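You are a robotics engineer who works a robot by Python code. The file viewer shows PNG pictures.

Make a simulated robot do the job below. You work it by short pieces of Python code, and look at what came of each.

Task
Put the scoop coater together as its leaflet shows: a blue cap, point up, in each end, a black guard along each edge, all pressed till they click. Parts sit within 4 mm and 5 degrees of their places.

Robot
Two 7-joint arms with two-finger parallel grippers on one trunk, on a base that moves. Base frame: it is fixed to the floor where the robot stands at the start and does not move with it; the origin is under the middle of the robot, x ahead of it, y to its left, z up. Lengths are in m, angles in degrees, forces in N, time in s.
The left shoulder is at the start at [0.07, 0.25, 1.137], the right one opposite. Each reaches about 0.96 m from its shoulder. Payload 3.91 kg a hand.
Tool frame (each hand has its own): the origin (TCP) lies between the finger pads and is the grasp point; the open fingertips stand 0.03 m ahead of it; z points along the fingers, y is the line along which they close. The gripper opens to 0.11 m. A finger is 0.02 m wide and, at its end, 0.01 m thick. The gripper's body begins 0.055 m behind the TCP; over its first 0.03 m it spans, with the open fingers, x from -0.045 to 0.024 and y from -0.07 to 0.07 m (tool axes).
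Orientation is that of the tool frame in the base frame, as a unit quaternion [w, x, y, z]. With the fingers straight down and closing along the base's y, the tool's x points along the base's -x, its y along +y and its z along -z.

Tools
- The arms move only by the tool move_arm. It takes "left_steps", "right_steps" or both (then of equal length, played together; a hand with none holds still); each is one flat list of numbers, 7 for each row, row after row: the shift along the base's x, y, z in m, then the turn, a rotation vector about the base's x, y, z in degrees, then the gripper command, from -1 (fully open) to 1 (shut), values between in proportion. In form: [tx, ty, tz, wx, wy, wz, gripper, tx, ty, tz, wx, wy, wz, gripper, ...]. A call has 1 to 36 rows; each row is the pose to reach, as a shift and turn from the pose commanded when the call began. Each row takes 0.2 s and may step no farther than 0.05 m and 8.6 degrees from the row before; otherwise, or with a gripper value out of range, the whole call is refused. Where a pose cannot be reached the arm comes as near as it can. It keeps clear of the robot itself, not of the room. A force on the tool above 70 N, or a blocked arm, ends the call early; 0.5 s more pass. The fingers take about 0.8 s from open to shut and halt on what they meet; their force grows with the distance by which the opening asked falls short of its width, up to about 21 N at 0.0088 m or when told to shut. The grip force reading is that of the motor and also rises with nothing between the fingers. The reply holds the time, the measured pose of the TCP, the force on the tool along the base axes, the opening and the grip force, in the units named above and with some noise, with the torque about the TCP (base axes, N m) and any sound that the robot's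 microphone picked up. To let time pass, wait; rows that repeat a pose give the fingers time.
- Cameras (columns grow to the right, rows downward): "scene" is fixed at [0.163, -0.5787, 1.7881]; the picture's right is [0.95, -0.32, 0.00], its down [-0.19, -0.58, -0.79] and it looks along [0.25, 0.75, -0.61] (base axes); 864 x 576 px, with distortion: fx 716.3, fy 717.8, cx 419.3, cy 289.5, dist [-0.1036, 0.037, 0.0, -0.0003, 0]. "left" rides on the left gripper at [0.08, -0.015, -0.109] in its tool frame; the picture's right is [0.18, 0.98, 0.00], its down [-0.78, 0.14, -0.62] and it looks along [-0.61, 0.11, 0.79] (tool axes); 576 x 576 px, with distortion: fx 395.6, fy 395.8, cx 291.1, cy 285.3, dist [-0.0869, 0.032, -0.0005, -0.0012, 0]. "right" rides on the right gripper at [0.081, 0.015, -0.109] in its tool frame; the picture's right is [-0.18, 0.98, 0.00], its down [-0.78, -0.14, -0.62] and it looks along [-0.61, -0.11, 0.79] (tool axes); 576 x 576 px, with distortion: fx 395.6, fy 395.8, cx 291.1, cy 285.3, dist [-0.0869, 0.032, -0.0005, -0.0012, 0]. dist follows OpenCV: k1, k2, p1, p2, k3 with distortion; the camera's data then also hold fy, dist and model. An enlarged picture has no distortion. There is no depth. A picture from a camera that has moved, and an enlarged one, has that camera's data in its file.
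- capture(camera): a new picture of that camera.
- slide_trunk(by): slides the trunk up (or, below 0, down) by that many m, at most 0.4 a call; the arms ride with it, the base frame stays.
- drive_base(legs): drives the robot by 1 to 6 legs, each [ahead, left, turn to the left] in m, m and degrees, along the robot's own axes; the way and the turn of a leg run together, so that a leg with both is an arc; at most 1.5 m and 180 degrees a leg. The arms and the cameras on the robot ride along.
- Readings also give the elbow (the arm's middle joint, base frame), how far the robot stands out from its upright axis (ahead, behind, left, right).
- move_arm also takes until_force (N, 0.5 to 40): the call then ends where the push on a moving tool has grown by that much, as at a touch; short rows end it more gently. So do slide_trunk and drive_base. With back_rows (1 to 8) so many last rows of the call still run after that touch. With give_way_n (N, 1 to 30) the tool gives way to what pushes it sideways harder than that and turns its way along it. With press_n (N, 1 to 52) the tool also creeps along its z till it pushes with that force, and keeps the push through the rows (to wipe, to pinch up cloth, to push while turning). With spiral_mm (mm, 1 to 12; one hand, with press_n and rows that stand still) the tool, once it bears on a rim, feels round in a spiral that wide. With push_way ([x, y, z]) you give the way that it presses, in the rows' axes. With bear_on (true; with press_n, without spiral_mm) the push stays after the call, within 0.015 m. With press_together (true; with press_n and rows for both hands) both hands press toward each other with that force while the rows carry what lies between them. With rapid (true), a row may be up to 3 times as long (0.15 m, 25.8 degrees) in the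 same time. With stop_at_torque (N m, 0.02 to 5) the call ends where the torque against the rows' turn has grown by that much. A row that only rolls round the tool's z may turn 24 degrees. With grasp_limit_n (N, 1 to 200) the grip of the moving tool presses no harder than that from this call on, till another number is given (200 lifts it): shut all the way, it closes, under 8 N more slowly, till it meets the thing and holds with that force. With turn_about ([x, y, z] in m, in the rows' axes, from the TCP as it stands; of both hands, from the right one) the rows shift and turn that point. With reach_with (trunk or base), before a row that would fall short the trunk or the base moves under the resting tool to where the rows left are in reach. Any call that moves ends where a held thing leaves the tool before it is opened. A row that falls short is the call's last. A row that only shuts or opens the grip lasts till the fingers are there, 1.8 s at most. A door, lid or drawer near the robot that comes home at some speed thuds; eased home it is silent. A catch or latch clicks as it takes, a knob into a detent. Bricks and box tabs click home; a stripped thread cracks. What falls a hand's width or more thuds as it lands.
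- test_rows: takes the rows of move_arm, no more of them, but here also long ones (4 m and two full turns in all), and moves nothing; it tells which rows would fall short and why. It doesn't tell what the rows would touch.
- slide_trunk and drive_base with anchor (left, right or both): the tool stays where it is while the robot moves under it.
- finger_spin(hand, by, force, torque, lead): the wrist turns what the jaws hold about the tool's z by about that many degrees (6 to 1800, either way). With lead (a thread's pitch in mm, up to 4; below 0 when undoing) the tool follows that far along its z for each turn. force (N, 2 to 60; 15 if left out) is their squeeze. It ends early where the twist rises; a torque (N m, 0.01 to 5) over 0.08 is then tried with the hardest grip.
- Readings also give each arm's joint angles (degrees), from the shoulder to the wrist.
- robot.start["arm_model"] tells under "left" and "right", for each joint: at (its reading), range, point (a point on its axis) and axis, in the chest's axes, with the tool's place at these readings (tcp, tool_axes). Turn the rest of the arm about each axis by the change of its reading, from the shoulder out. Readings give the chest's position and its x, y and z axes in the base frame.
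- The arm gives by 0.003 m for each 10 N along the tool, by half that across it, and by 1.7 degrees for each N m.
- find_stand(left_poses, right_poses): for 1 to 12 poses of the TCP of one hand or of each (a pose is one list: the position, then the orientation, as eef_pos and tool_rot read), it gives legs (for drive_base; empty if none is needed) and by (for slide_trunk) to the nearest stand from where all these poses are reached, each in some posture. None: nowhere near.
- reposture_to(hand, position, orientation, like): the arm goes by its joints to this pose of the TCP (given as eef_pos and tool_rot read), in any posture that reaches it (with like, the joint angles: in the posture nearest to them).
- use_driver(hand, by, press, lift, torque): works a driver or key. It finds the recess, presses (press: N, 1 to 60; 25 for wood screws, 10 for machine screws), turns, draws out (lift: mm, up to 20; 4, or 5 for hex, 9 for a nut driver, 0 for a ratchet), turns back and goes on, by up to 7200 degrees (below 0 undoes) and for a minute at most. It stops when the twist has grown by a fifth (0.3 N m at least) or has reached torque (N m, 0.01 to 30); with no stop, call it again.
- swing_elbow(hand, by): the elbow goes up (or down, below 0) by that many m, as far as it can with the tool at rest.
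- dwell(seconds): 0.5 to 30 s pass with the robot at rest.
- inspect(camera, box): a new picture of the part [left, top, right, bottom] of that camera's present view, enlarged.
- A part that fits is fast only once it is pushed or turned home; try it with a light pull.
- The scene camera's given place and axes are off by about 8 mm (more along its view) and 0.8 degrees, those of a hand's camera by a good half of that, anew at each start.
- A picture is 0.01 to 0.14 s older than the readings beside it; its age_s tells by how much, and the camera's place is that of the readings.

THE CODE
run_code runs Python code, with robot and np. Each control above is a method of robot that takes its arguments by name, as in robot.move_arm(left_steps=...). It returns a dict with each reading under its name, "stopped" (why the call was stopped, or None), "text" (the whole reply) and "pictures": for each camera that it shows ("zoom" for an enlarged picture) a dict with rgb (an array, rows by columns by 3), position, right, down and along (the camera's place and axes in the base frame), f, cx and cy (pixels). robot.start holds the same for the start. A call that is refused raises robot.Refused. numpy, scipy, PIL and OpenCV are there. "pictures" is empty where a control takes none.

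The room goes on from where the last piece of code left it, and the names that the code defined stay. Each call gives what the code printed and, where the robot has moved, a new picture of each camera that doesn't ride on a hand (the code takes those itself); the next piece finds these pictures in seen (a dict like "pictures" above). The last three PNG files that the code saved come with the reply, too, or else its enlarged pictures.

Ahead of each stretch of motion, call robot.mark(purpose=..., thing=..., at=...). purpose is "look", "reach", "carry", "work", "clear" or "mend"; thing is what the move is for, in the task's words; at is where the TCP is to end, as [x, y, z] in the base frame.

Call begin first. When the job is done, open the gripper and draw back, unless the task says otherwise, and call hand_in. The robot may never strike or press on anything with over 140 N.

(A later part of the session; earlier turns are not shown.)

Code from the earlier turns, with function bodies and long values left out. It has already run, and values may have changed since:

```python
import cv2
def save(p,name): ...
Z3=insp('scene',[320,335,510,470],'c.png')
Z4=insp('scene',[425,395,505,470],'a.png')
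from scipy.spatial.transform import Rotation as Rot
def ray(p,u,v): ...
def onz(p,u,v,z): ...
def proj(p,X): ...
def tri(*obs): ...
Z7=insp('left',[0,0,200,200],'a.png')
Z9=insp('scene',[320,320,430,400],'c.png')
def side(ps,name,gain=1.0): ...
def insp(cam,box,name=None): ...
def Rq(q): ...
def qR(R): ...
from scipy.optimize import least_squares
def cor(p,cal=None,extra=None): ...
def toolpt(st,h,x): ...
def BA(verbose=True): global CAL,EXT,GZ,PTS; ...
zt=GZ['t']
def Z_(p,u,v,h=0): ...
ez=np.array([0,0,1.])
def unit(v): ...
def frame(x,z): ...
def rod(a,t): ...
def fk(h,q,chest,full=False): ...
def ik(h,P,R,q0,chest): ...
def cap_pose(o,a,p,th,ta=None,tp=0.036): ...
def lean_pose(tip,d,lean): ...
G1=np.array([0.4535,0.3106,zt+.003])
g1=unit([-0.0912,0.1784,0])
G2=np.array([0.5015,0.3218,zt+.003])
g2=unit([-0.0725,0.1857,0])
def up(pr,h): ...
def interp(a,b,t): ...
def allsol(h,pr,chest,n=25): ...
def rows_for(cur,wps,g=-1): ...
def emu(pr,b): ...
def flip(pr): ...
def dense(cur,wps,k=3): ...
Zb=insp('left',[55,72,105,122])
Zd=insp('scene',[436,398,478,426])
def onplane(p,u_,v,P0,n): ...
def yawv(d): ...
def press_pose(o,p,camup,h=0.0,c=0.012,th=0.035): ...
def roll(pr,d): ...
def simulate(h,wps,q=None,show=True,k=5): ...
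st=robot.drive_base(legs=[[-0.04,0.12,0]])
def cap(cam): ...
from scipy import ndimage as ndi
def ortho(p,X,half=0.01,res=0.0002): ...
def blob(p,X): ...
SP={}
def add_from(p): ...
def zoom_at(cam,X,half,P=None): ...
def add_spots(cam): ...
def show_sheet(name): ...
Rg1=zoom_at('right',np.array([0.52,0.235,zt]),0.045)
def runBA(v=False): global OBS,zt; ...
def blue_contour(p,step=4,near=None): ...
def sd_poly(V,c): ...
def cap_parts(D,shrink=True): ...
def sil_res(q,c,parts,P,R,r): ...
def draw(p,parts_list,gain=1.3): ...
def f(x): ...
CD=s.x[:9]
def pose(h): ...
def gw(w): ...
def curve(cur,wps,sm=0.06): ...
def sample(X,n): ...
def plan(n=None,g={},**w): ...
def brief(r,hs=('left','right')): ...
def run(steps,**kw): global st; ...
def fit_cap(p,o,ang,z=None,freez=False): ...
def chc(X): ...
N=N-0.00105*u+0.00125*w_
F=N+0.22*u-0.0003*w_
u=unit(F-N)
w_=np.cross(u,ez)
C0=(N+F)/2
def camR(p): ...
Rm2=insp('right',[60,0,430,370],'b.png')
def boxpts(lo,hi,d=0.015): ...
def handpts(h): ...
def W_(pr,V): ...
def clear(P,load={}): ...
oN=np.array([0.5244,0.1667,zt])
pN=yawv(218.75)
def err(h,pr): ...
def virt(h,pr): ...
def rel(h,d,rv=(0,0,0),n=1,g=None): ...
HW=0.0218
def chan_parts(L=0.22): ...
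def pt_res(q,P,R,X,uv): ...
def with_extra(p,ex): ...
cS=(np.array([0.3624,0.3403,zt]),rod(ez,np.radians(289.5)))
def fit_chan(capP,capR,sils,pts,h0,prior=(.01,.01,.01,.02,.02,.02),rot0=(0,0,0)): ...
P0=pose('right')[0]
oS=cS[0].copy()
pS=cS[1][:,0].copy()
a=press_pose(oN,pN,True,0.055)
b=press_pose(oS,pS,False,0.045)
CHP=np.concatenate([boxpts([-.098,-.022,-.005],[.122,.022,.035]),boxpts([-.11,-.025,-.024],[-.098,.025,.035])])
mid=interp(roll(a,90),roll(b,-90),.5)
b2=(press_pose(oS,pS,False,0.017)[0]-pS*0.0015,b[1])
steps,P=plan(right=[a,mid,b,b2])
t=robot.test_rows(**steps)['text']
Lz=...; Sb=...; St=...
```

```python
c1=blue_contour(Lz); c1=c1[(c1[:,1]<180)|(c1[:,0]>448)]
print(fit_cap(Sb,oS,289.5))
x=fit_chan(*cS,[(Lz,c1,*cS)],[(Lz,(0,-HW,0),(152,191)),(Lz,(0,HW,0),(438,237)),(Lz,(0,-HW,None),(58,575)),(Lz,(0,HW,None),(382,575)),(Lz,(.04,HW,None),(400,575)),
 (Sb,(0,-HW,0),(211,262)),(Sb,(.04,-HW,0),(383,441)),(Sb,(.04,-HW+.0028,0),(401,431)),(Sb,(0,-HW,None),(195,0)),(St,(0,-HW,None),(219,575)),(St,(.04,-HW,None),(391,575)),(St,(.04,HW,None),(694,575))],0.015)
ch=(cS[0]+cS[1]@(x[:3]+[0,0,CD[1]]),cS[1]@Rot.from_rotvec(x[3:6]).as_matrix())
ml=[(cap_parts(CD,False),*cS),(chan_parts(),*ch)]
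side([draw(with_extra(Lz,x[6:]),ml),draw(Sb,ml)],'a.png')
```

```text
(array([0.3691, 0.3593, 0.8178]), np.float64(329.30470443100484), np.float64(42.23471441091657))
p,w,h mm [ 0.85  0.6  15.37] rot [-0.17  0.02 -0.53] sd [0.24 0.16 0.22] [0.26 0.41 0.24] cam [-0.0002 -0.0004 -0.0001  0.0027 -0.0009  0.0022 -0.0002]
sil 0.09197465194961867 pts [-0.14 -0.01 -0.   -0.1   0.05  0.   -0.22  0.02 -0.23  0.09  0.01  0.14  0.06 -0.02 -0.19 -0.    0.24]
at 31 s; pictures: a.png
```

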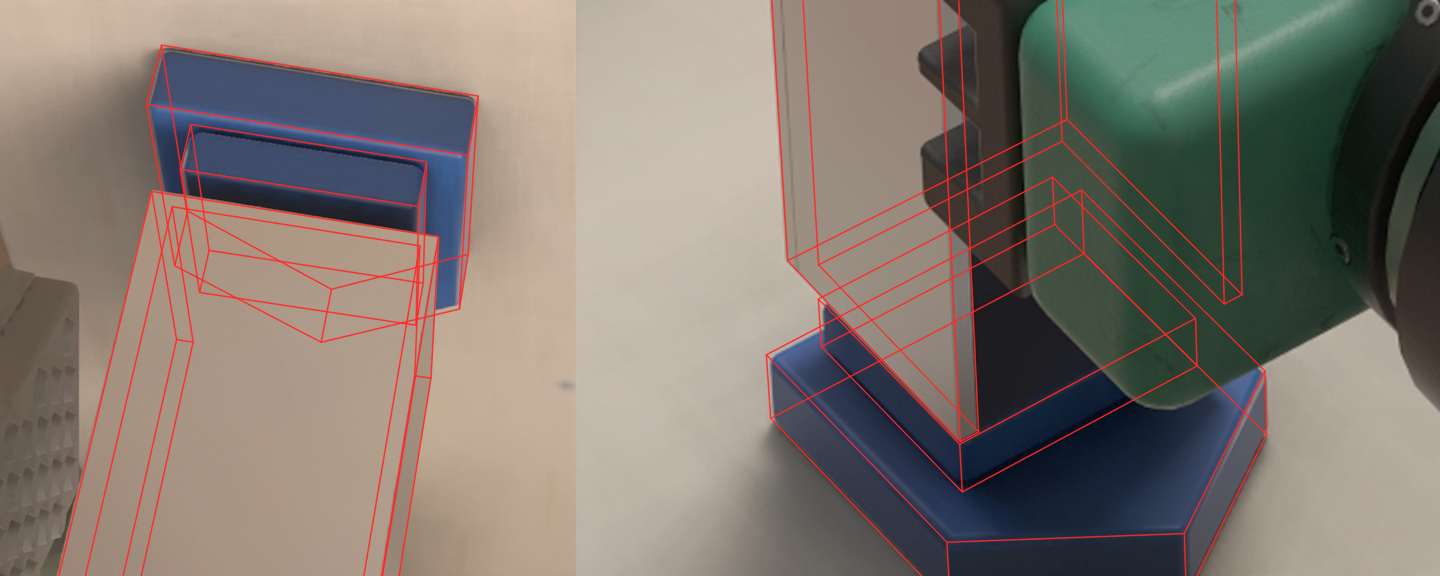

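```python
d=cS[1]@np.array([-0.0013,-0.0003,0]); P0=pose('right')[0]
rows=[]
for dz in(-0.003,-0.006,-0.0095,-0.013,-0.016): rows+=[d[0],d[1],dz,0,0,0.4,1.]
robot.mark(purpose='work',thing='second blue cap into the other end of the channel',at=[float(v) for v in P0+d-ez*0.0154])
run(dict(right_steps=[float(v) for v in rows]),until_force=6); dz=(pose('right')[0]-P0)[2]; print(dz)
if dz<-0.0083:
    run(rel('right',[0,0,-0.012],n=5),until_force=30); print(pose('right')[0]-P0)
Lz=zoom_at('left',oS+pS*.02+ez*.03,0.045); Sb=zoom_at('scene',oS+pS*.02+ez*.025,0.035); side([Lz,Sb],'a.png',1.3)
```

```text
t 32.7 stopped None {"right joints allow a turn about the tool's z of": [40.0, -290.0], 'heard': 'snap'}
  right [0.3721, 0.31, 0.9549] [-0.405, 0.58, -0.408, -0.577] F [-1.2, 0.1, 0.4] T [-0.02, -0.03, 0.04] gap 0.0437 21.0 q [20.2, -7.2, -34.5, 102.6, -93.8, 74.5, 124.5] elb [0.1834, -0.0676, 0.7739]
  chest [-0.038, 0.1225, 1.1366]
-0.013299999999999979
t 34.2 stopped None {"right joints allow a turn about the tool's z of": [50.0, -290.0]}
  right [0.3722, 0.3088, 0.9495] [0.41, -0.576, 0.403, 0.581] F [-1.3, 2.1, 15.0] T [0.25, 0.12, 0.07] gap 0.0439 20.6 q [19.6, -7.1, -34.5, 101.8, -92.9, 74.1, 122.6] elb [0.1801, -0.0678, 0.7721]
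  chest [-0.038, 0.1209, 1.1363]
[-0.0027  0.0005 -0.0187]
at 34 s; pictures: scene, a.png
```

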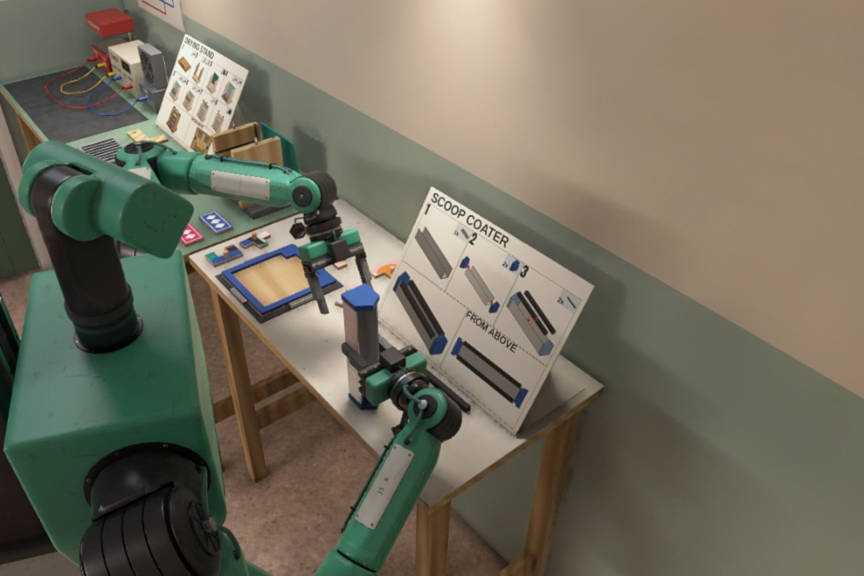

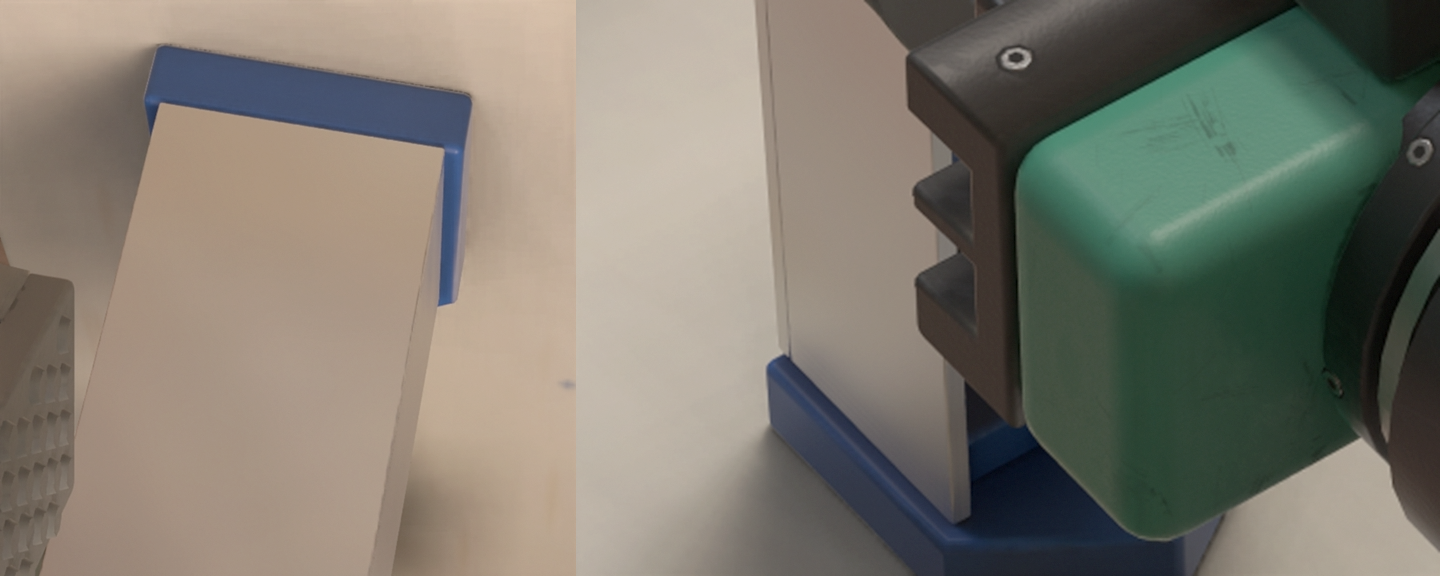

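```python
robot.mark(purpose='carry',thing='channel with both blue caps',at=[float(v) for v in pose('right')[0]+ez*0.016])
run(rel('right',[0,0,0.025],n=2))
Lz=zoom_at('left',oS+pS*.02+ez*.03,0.045); Rm3=insp('right',[60,0,430,370]); side([Lz,Rm2,Rm3],'a.png',1.3)
CHP=np.concatenate([CHP,boxpts([.122,-.025,-.024],[.134,.025,.035])])
place=(C0+ez*0.035-u*0.012+w_*0.004,frame(u,-ez))
b=press_pose(oS,pS,False,0.04); c=up(place,.075)
ax=unit(u-ez)
for sg in(1,-1):
    mid=(np.array([0.385,0.29,zt+0.15]),rod(ax,sg*np.pi/2)@b[1])
    steps,P=plan(right=[b,mid,c,up(place,.009)]); t=robot.test_rows(**steps)['text']; print(sg,len(P['right']),t)
    if t.startswith('every'): clear(P,dict(right=CHP)); break
```

```text
t 35.0 stopped None {"right joints allow a turn about the tool's z of": [30.0, -290.0]}
  right [0.3742, 0.3087, 0.9655] [-0.406, 0.579, -0.409, -0.577] F [0.3, 0.3, -2.6] T [-0.05, -0.04, 0.01] gap 0.0437 20.9 q [21.0, -7.7, -34.2, 103.3, -94.2, 74.9, 126.3] elb [0.1878, -0.0669, 0.7724]
  chest [-0.0366, 0.1219, 1.1359]
1 29 every row is in reach
0 r z19 leaf117 wall322 apart 91
1 r z32 leaf126 wall323 apart 93
2 r z35 leaf134 wall326 apart 94
3 r z32 leaf141 wall330 apart 96
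4 r z30 leaf148 wall319 apart 95
5 r z29 leaf155 wall309 apart 95
6 r z29 leaf159 wall300 apart 94
7 r z30 leaf158 wall292 apart 93
8 r z31 leaf155 wall286 apart 93
9 r z33 leaf145 wall281 apart 92
10 r z36 leaf137 wall278 apart 91
11 r z39 leaf130 wall277 apart 90
12 r z43 leaf125 wall278 apart 88
13 r z47 leaf121 wall279 apart 86
14 r z51 leaf119 wall277 apart 83
15 r z54 leaf118 wall277 apart 80
16 r z57 leaf118 wall278 apart 76
17 r z61 leaf115 wall281 apart 70
18 r z64 leaf113 wall286 apart 64
19 r z67 leaf112 wall292 apart 59
20 r z70 leaf113 wall300 apart 51
21 r z72 leaf116 wall309 apart 42
22 r z74 leaf120 wall319 apart 33
23 r z75 leaf126 wall327 apart 25
24 r z75 leaf132 wall323 apart 25
25 r z69 leaf129 wall320 apart 25
26 r z45 leaf117 wall319 apart 36
27 r z19 leaf104 wall318 apart 50
28 r z9 leaf99 wall318 apart 48
at 35 s; pictures: scene, a.png
```

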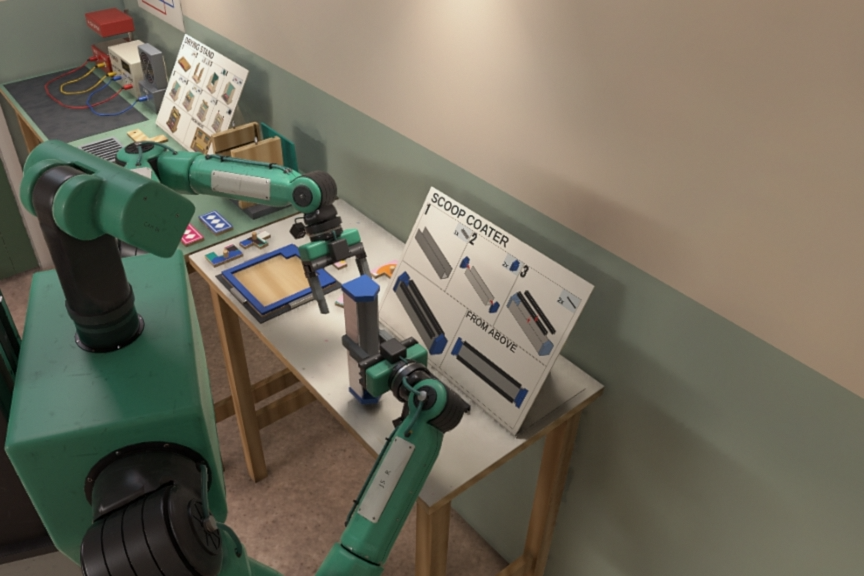

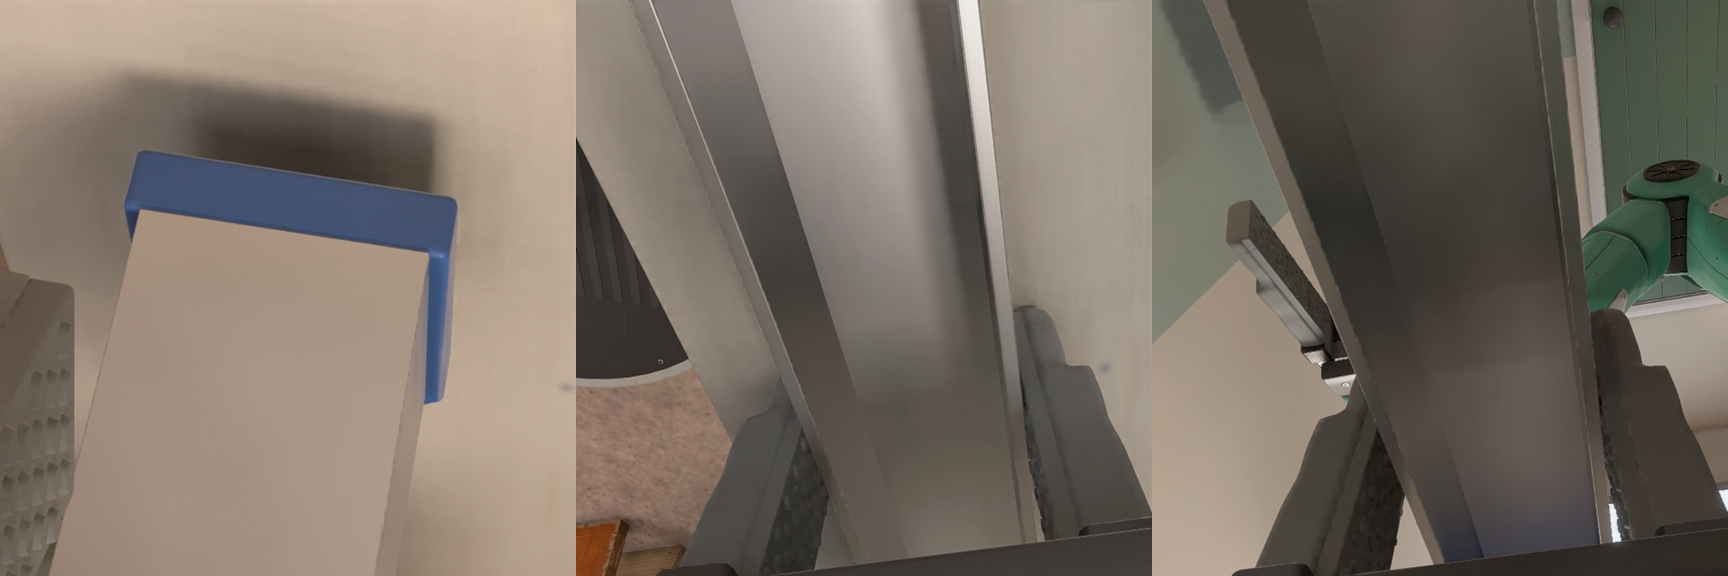

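```python
Lv2=(pose('left')[0]+u*0.035+ez*0.01,pose('left')[1])
mid=(np.array([0.385,0.29,zt+0.155]),rod(ax,np.pi/2)@b[1])
steps,P=plan(right=[b,mid,up(place,.06),up(place,.009)],left=[Lv2]); t=robot.test_rows(**steps)['text']; print(t)
if t.startswith('every'):
    robot.mark(purpose='carry',thing='channel with both blue caps',at=[float(v) for v in place[0]])
    run(steps); print(err('right',place))
    L8=cap('left'); R8=cap('right'); side([L8,R8],'a.png',1.2)
    Sx=zoom_at('scene',C0+ez*.03,0.1); save(Sx,'b.png')
```

```text
every row is in reach
t 43.4 stopped None {"left joints allow a turn about the tool's z of": [130.0, -210.0], "right joints allow a turn about the tool's z of": [10.0, -340.0]}
  right [0.3878, 0.2783, 0.8637] [0.003, 0.569, 0.822, 0.001] F [0.1, -0.5, -2.0] T [0.0, 0.02, -0.01] gap 0.0437 20.6 q [71.5, -2.7, -85.0, 96.4, 71.6, -97.6, 166.4] elb [0.4084, -0.0885, 1.015]
  left [0.3573, 0.4966, 0.9802] [0.206, 0.568, 0.782, -0.152] F [-0.1, 0.6, 0.1] T [0.0, -0.01, 0.01] gap 0.0895 0.1 q [-26.9, 78.2, 35.2, 129.5, 105.2, -79.5, -38.8] elb [0.0156, 0.7659, 1.0676]
  chest [-0.0367, 0.1228, 1.137]
(array([-0.4,  1.7, 10.9]), array([-0.1 , -0.35, -0.02]))
at 43 s; pictures: scene, a.png, b.png
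```

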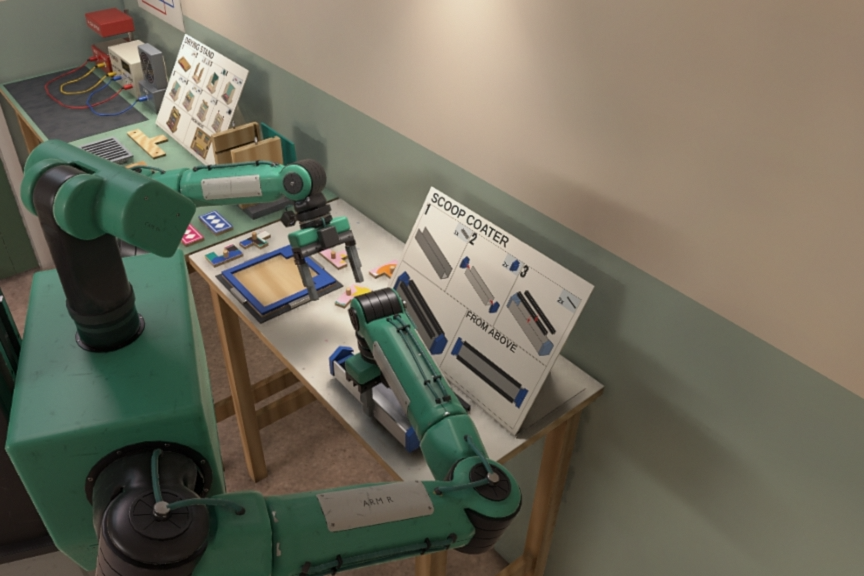

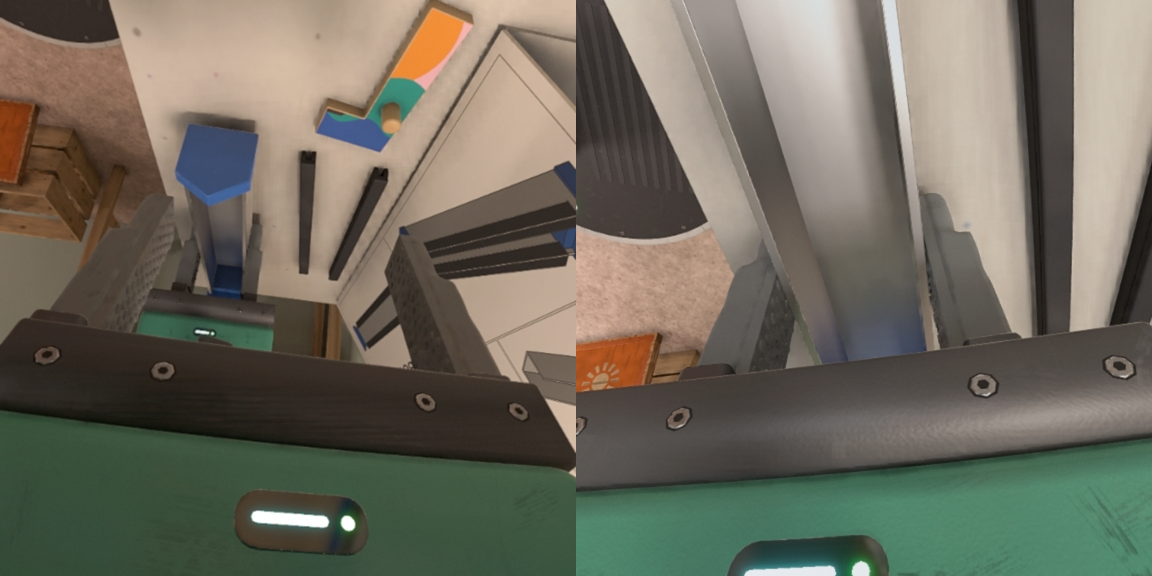

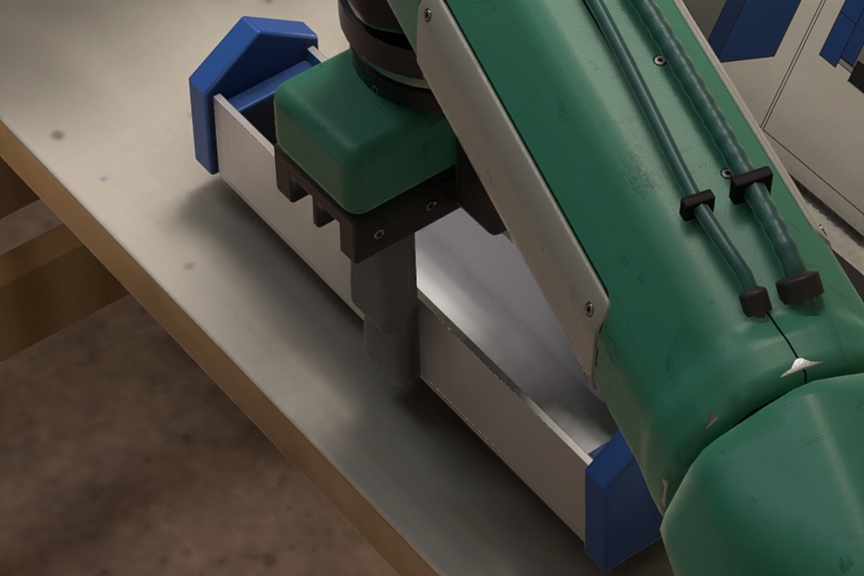

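```python
robot.mark(purpose='carry',thing='channel with both blue caps',at=[float(v) for v in place[0]])
run(rel('right',[0,0,-0.013],[0,0.2,0],n=3),until_force=4); print(err('right',place))
def dark_contour(p,thr=0.55,step=6,roi=None):
    im=ndi.gaussian_filter(np.asarray(p['rgb']).astype(float).mean(2),1); M=im<thr*np.percentile(im,70)
    cs=cv2.findContours(M.astype(np.uint8),cv2.RETR_EXTERNAL,cv2.CHAIN_APPROX_NONE)[0]; c=np.concatenate(cs)[:,0].astype(float)
    H,W=M.shape; return c[(c[:,0]>4)&(c[:,1]>4)&(c[:,0]<W-5)&(c[:,1]<H-5)][::step]
GD=np.array([0.2,0.0114,0.014,0.0012])
def guard_parts(D,shrink=True):
    L,W,H,r=D; r=r if shrink else 0
    return [np.array([(x,y,z) for x in(-L/2+r,L/2-r) for y,z in((-W/2+r,r),(W/2-r,r),(W/2-r,H-r),(-W/2+r,H-r))])]
Lg=insp('left',[270,135,420,285])
gp=[Z3,Z9,Zd,Z7,Rg1,Lg]
G=[np.array([*G1[:2],np.arctan2(g1[1],g1[0])]),np.array([*G2[:2],np.arctan2(g2[1],g2[0])])]
def gpose(y): return np.array([y[0],y[1],zt]),rod(ez,y[2])
for it,tol in enumerate((0.004,0.002)):
    data=[]
    for p in gp[:-1]:
        c=dark_contour(p)
        for i in(0,1):
            e=sil_res(cor(p),c,guard_parts(GD),*gpose(G[i]),GD[3]); 
            if (np.abs(e)<tol).sum()>5: data.append((cor(p),c[np.abs(e)<tol],i))
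    f=lambda x: np.concatenate([sil_res(q,c,guard_parts([*x[6:9],GD[3]]),*gpose(x[3*i:3*i+3]),GD[3])/0.0003 for q,c,i in data])
    s=least_squares(f,np.concatenate(G+[GD[:3]]),loss='cauchy',x_scale=1e-3); G=[s.x[:3],s.x[3:6]]
print([(g[:2],np.degrees(g[2])) for g in G],s.x[6:])
ml=[(guard_parts(GD,False),*gpose(g)) for g in G]
side([draw(Lg,ml,1.8),draw(Zd,ml,1.8)],'a.png')
def gpick(i,h=0.0325): P,R=gpose(G[i]); return P+ez*h,frame(R[:,0],-ez)
put=[(C0+w_*(0.004+s_*0.0204)+ez*0.0625,frame(u,-ez)) for s_ in(-1,1)]
w=[up(place,.05),up(gpick(0),.05),gpick(0),up(gpick(0),.06),up(put[0],.03),put[0],up(put[0],.03),up(gpick(1),.05),gpick(1),up(gpick(1),.06),up(put[1],.03),put[1]]
print(robot.test_rows(right_steps=rows_for(pose('right'),dense(pose('right'),w,3),.5))['text'])
```

```text
t 44.9 stopped stopped in row 3 (right hand): the force on the tool changed by as much as was asked; the commanded pose now lies on the row's line, as far along as the tool got {"right joints allow a turn about the tool's z of": [10.0, -340.0], 'stopped in row 3 (right hand)': "the force on the tool changed by as much as was asked; the commanded pose now lies on the row's line, as far along as the tool got"}
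  right [0.3866, 0.2778, 0.8519] [0.002, 0.569, 0.823, -0.002] F [-0.2, 0.7, -3.0] T [0.0, -0.02, -0.03] gap 0.0437 20.8 q [70.7, -2.7, -85.6, 95.7, 71.0, -97.1, 165.8] elb [0.406, -0.0919, 1.0056]
  chest [-0.0368, 0.1228, 1.1369]
(array([-1.6,  1.2, -0.9]), array([-0.32, -0.06,  0.04]))
[(array([0.4535, 0.3084]), np.float64(117.47795762038109)), (array([0.5017, 0.3198]), np.float64(111.13219820597713))] [0.2    0.0137 0.0145]
every row is in reach
at 45 s; pictures: scene, a.png
```

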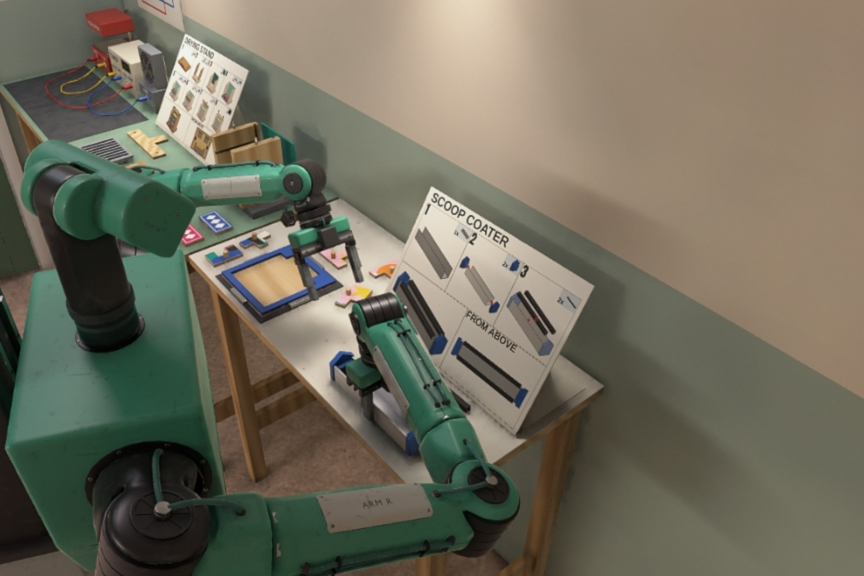

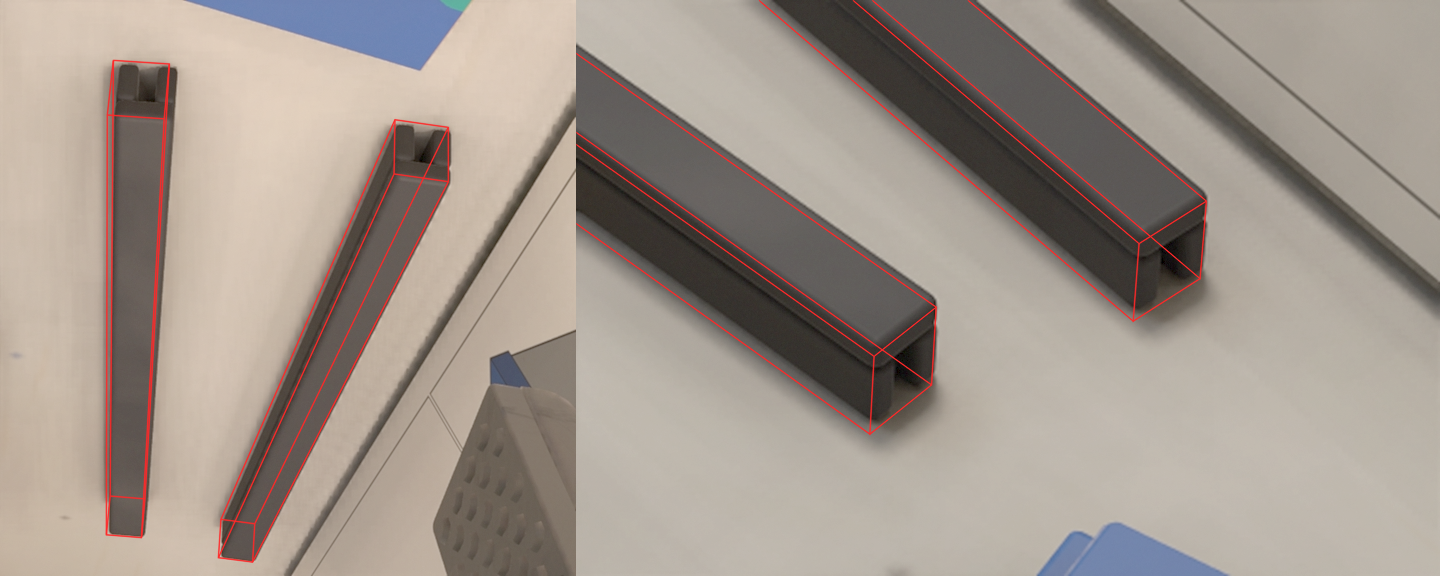

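```python
data=[]
for p in gp[:-1]:
    c=dark_contour(p,0.36)
    for i in(0,1):
        e=sil_res(cor(p),c,guard_parts(GD),*gpose(G[i]),GD[3])
        if (np.abs(e)<0.002).sum()>5: data.append((cor(p),c[np.abs(e)<0.002],i))
f=lambda x: np.concatenate([sil_res(q,c,guard_parts([*x[6:9],GD[3]]),*gpose(x[3*i:3*i+3]),GD[3])/0.0003 for q,c,i in data])
s=least_squares(f,np.concatenate(G+[GD[:3]]),loss='cauchy',x_scale=1e-3); G=[s.x[:3],s.x[3:6]]
print([(g[:2],np.degrees(g[2])) for g in G],s.x[6:])
robot.mark(purpose='clear',thing='channel with both blue caps',at=[float(v) for v in up(place,.05)[0]])
run(rel('right',[0,0,-0.0006],g=gw(0.058)))
steps,P=plan(n=6,right=[up(pose('right'),.055),up(gpick(0),.057)])
rows=np.array(steps['right_steps']).reshape(-1,7); rows[:,6]=[gw(v) for v in(.058,.058,.058,.048,.038,.032)]; steps=dict(right_steps=[float(v) for v in rows.ravel()])
print(np.round(rows[:,:3]*1000,1)); t=robot.test_rows(**steps)['text']; print(t)
if t.startswith('every'):
    robot.mark(purpose='reach',thing='first black guard',at=[float(v) for v in gpick(0)[0]])
    run(steps); print(err('right',gpick(0)))
    L9=cap('left'); R9=cap('right'); side([L9,R9],'a.png',1.2)
    Sx=zoom_at('scene',C0+ez*.03,0.11); save(Sx,'b.png')
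```

```text
[(array([0.454 , 0.3083]), np.float64(117.69050998715467)), (array([0.5023, 0.3197]), np.float64(111.11397005696432))] [0.1998 0.0118 0.0147]
t 45.5 stopped None {"right joints allow a turn about the tool's z of": [10.0, -340.0]}
  right [0.3873, 0.278, 0.8515] [0.0, 0.569, 0.822, 0.001] F [0.0, -0.9, 0.2] T [-0.01, 0.01, -0.03] gap 0.0576 0.1 q [70.5, -2.5, -85.6, 95.8, 70.7, -96.7, 165.7] elb [0.4051, -0.0925, 1.0056]
  chest [-0.0369, 0.1228, 1.137]
[[-0.   0.   8. ]
 [ 0.   0.  32.1]
 [ 8.7  4.  54.7]
 [37.5 17.1 55.5]
 [59.4 27.  55.7]
 [66.7 30.3 55.8]]
every row is in reach
t 47.1 stopped None {"right joints allow a turn about the tool's z of": [30.0, -320.0]}
  right [0.4551, 0.3075, 0.9063] [-0.002, 0.517, 0.856, 0.0] F [-0.3, -0.2, -0.3] T [-0.01, -0.02, 0.01] gap 0.0317 0.0 q [76.8, -7.2, -81.1, 82.1, 75.4, -98.3, 149.5] elb [0.418, -0.0638, 1.0525]
  chest [-0.0367, 0.1228, 1.1373]
(array([ 1.1, -0.8, 56. ]), array([0.12, 0.2 , 0.05]))
at 47 s; pictures: scene, a.png, b.png
```

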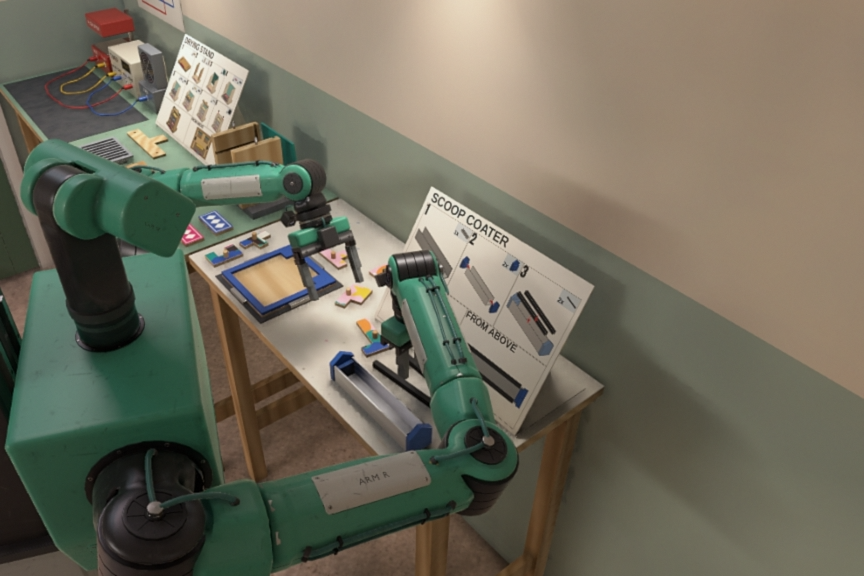

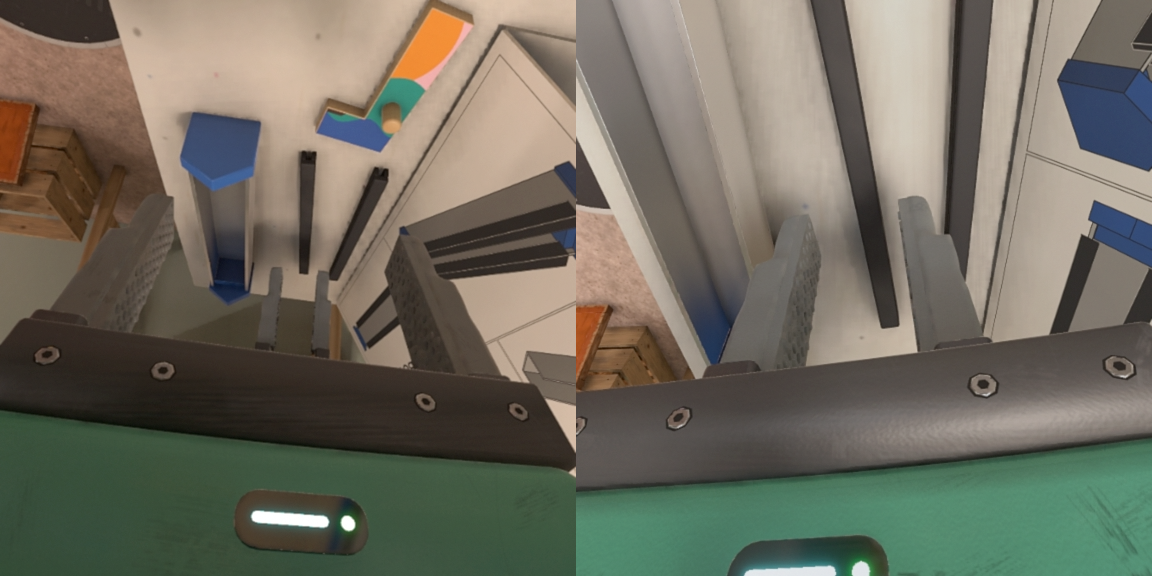

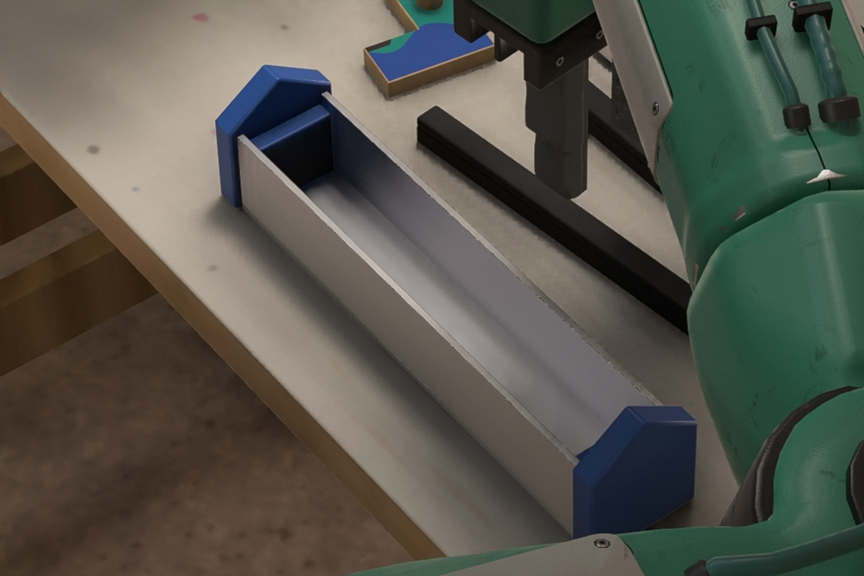

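```python
GD=np.array([0.2,0.0116,0.0147,0.0012])
SF=zoom_at('scene',F+ez*.03+w_*.003,0.036); SN=zoom_at('scene',N+ez*.03+w_*.003,0.036); side([SF],'a.png',1.4); side([SN],'b.png',1.4)
def fit_guard(ps,y,thr=0.45):
    data=[]
    for p in ps:
        c=dark_contour(p,thr); e=sil_res(cor(p),c,guard_parts(GD),*gpose(y),GD[3]); data.append((cor(p),c[np.abs(e)<0.003]))
    f=lambda x: np.concatenate([sil_res(q,c,guard_parts(GD),*gpose(x[:3]),GD[3]+x[3])/0.0003 for q,c in data]+[(x-[*y,0])/0.003])
    s=least_squares(f,[*y,0],loss='soft_l1',x_scale=1e-3); d=rod(ez,y[2]).T@np.array([*(s.x-[*y,0])[:2],0]); print('along,across',d[:2]*1000,'yaw',np.degrees(s.x[2]-y[2]),'bias',s.x[3]*1000); return s.x[:3]
Ra=insp('right',[170,0,370,200]); Rb=insp('right',[230,200,370,340])
y=fit_guard([Ra,Rb],G[0]); ml=[(guard_parts(GD,False),*gpose(y))]
side([draw(Ra,ml),draw(Rb,ml)],'c.png')
for k in('s_c','s_g2'):
    z=zoom_at('right',SP[k],0.03); X=blob(z,SP[k])[0]; print(k,None if X is None else rod(ez,y[2]).T@(X-SP[k])*1000)
```

```text
along,across [ 2.6117 -1.5117] yaw -0.2852359734685756 bias 0.08900675687190088
s_c None
s_g2 [-0.0915 -0.5645 -0.    ]
at 47 s; pictures: a.png, b.png, c.png
```

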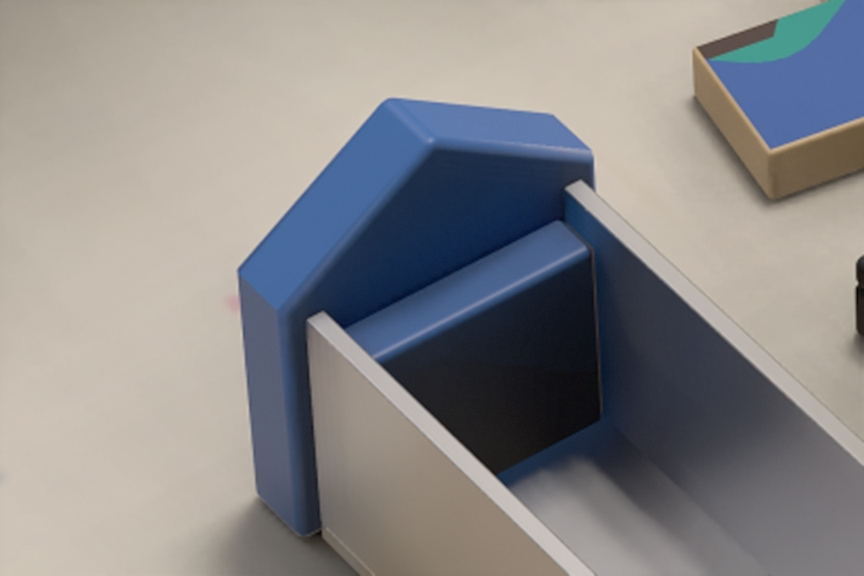

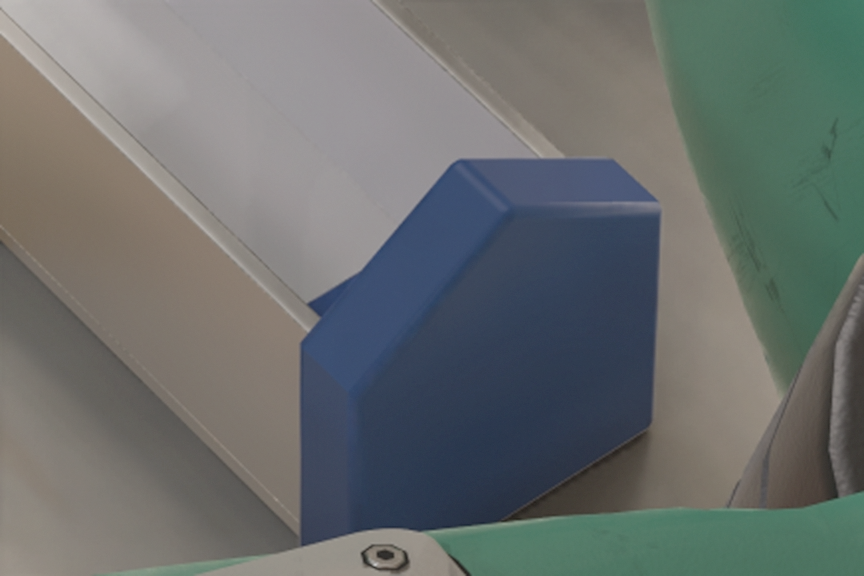

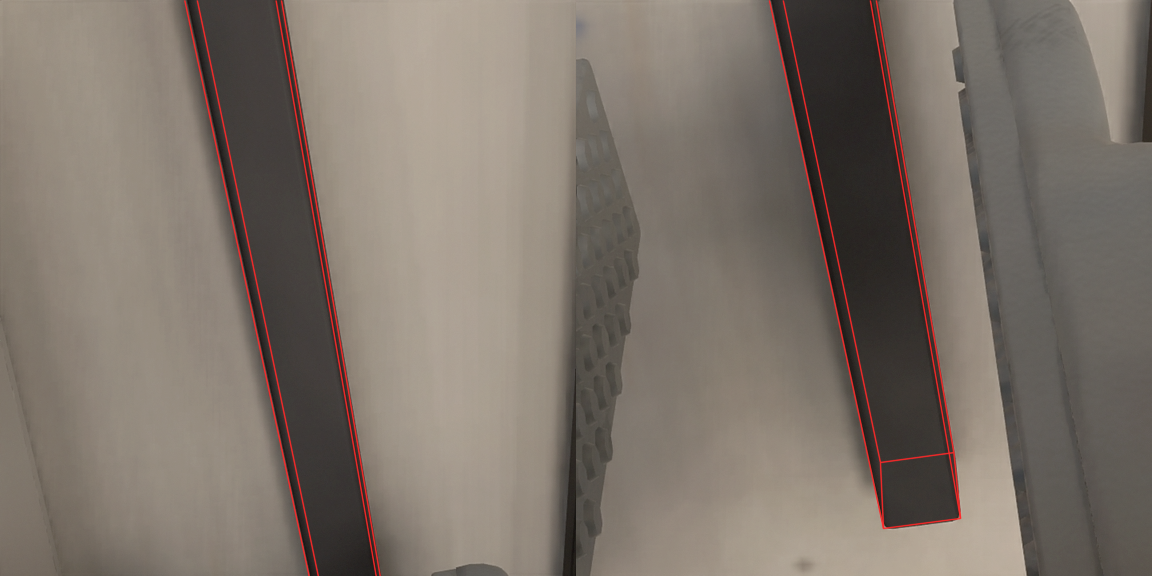

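```python
def sharp_contour(p,thr=0.45):
    c=dark_contour(p,thr,3); im=ndi.gaussian_filter(np.asarray(p['rgb']).astype(float).mean(2),1.0)
    gy,gx=np.gradient(im); g=np.hypot(gx,gy)[c[:,1].astype(int),c[:,0].astype(int)]
    return c,g
data=[]
for p in (Z9,Zd,Z4,Z7,Zb,Rg1,Ra,Rb):
    c,g=sharp_contour(p)
    for i in(0,1):
        e=sil_res(cor(p),c,guard_parts(GD),*gpose(G[i]),GD[3]); k=np.abs(e)<0.003
        if k.sum()>10:
            k&=g>0.6*np.percentile(g[k],85); data.append((cor(p),c[k],i))
f=lambda x: np.concatenate([sil_res(q,c,guard_parts([0.2,x[6],x[7],GD[3]]),*gpose(x[3*i:3*i+3]),GD[3])/0.0005 for q,c,i in data])
s=least_squares(f,np.concatenate(G+[GD[1:3]]),loss='soft_l1',x_scale=1e-3); print(s.x,np.degrees(s.x[[2,5]]))
def gc(X,i): P,R=gpose(G[i]); return np.round(R.T@(X-P)*1000,1)
print('near legs',[gc(Z_(Zd,a_,b_),0) for a_,b_ in((299,423),(358,381))],[gc(Z_(Zd,a_,b_),1) for a_,b_ in((564,312),(628,273))])
for H in(0.013,0.014,0.015):
    print(H,'scene near',gc(Z_(Zd,361,295,H),0),'far',gc(Z_(Z9,430,292,H),0),'R near',gc(Z_(Rb,346,523,H),0),'L far',gc(Z_(Z7,234,278,H),0), '| g2 scene far',gc(Z_(Z9,615,214,H),1))
print('L legs far',gc(Z_(Zb,318,178),0),gc(Z_(Zb,381,285),0))
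def capframes(y):
    d=np.array([np.cos(y[2]),np.sin(y[2]),0]); c=np.array([y[0],y[1],zt+(y[3] if len(y)>3 else 0)])
    return [(c-s_*d*(0.11+CD[1]),np.stack([ez,np.cross(s_*d,ez),s_*d],1)) for s_ in(1,-1)]
def chframe(y): P,R=capframes(y)[0]; return P+R[:,2]*CD[1],R
cc=[blue_contour(SN),blue_contour(SF)]; cc[0]=cc[0][(cc[0][:,1]<430)&((cc[0][:,0]>570)|(cc[0][:,1]>345))]; cc[1]=cc[1][(cc[1][:,1]<170)|((cc[1][:,0]<270)&(cc[1][:,1]<480))]
pts=[(SF,(.04,-HW,.22),(307,320)),(SF,(.04,HW,.22),(581,180)),(SF,(.04,-HW,None),(569,575)),(SF,(.04,HW,None),(863,453)),(SN,(.04,-HW,None),(0,33)),(SN,(.04,-HW,None),(308,334)),(SN,(0,-HW,None),(0,243)),(SN,(0,-HW,None),(298,539))]
f=lambda y: np.concatenate([sil_res(cor(p),c,cap_parts(CD),*fr,CD[8])/0.0002*np.sqrt(6/len(c)) for p,c,fr in zip((SN,SF),cc,capframes(y))]+[np.array(pt_res(cor(p),*chframe(y),X,uv))/0.0002 for p,X,uv in pts])
s2=least_squares(f,[C0[0]+.003,C0[1]+.002,np.arctan2(u[1],u[0])],loss='soft_l1',x_scale=1e-3); CH=s2.x; print(CH,np.degrees(CH[2]),s2.fun[-10:]*.2)
```

```text
[0.4547 0.3103 2.047  0.5024 0.3208 1.9411 0.0119 0.0134] [117.286  111.2169]
near legs [array([-99. ,   4.8,  -0. ]), array([-99.6,  -5.5,   0. ])] [array([-99.2,   4.5,   0. ]), array([-99.4,  -6.2,   0. ])]
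0.013 scene near [-98.   -7.1  13. ] far [101.4  -2.5  13. ] R near [-99.1  -1.   13. ] L far [102.   -1.9  13. ] | g2 scene far [100.9  -0.6  13. ]
0.014 scene near [-98.6  -6.4  14. ] far [100.6  -1.8  14. ] R near [-98.1  -1.   14. ] L far [102.5  -1.8  14. ] | g2 scene far [100.    0.1  14. ]
0.015 scene near [-99.1  -5.7  15. ] far [99.8 -1.1 15. ] R near [-97.1  -1.1  15. ] L far [103.1  -1.8  15. ] | g2 scene far [99.1  0.8 15. ]
L legs far [101.6   2.    0. ] [101.7  -5.9   0. ]
[0.3848 0.2847 1.9346] 110.84436369701044 [-0.1771 -0.0814 -0.3911 -0.2255 -0.122  -1.0782 -0.4135 -0.721  -0.9501 -1.0949]
at 47 s; pictures: none, as the robot has not moved
```

```python
GD=np.array([0.2,0.0116,0.0138,0.0012])
for i,(al,ac,yw) in enumerate(((1.1,-1.2,117.3),(0.5,-0.5,111.2))):
    P,R=gpose(G[i]); G[i]=np.array([*(P+R@[al/1000,ac/1000,0])[:2],np.radians(yw)])
f=lambda y: np.concatenate([np.array(pt_res(cor(p),*chframe(y),X,uv))/0.0002 for p,X,uv in pts])
s2=least_squares(f,CH,x_scale=1e-3); CH=s2.x; print(CH,np.degrees(CH[2]),s2.fun*.2)
s3=least_squares(f,[*CH,0],x_scale=1e-3); print(s3.x,s3.fun*.2)
def asm(y): return [(cap_parts(CD,False),*fr) for fr in capframes(y)]+[(chan_parts(),*chframe(y))]
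side([draw(SF,asm(CH))[:,150:750],draw(SN,asm(CH))[:,100:750]],'b.png')
steps,P=plan(n=4,right=[gpick(0,0.033)])
robot.mark(purpose='reach',thing='first black guard',at=[float(v) for v in gpick(0,.033)[0]])
run(steps); print(err('right',gpick(0,.033)))
Ra=insp('right',[150,0,350,200]); fit_guard([Ra],G[0])
R10=cap('right'); L10=insp('left',[220,130,420,330]); side([L10,R10],'a.png',1.2)
```

```text
[0.3844 0.2841 1.93  ] 110.58186791661011 [-0.0699  0.1425 -0.1621  0.1018  0.2047 -0.7379  0.2968  0.2478 -0.2352 -0.1232]
[ 0.3855  0.2901  1.9289 -0.0058] [ 0.0404  0.0623 -0.2497  0.1617  0.1295 -0.58    0.3133  0.3254 -0.3356 -0.1619]
t 48.3 stopped None {"right joints allow a turn about the tool's z of": [30.0, -320.0]}
  right [0.4529, 0.3099, 0.8519] [0.003, 0.52, 0.854, 0.0] F [-1.1, 0.5, 1.1] T [-0.04, -0.01, -0.03] gap 0.0317 0.1 q [72.5, -7.5, -84.5, 80.3, 71.1, -94.6, 149.0] elb [0.4053, -0.0612, 1.0211]
  chest [-0.0367, 0.1229, 1.1373]
(array([-1.7,  0. ,  1.1]), array([-0.18, -0.29,  0.03]))
along,across [ 5.4028 -2.1389] yaw 0.6939308357772543 bias 0.5125329112450451
at 48 s; pictures: scene, b.png, a.png
```

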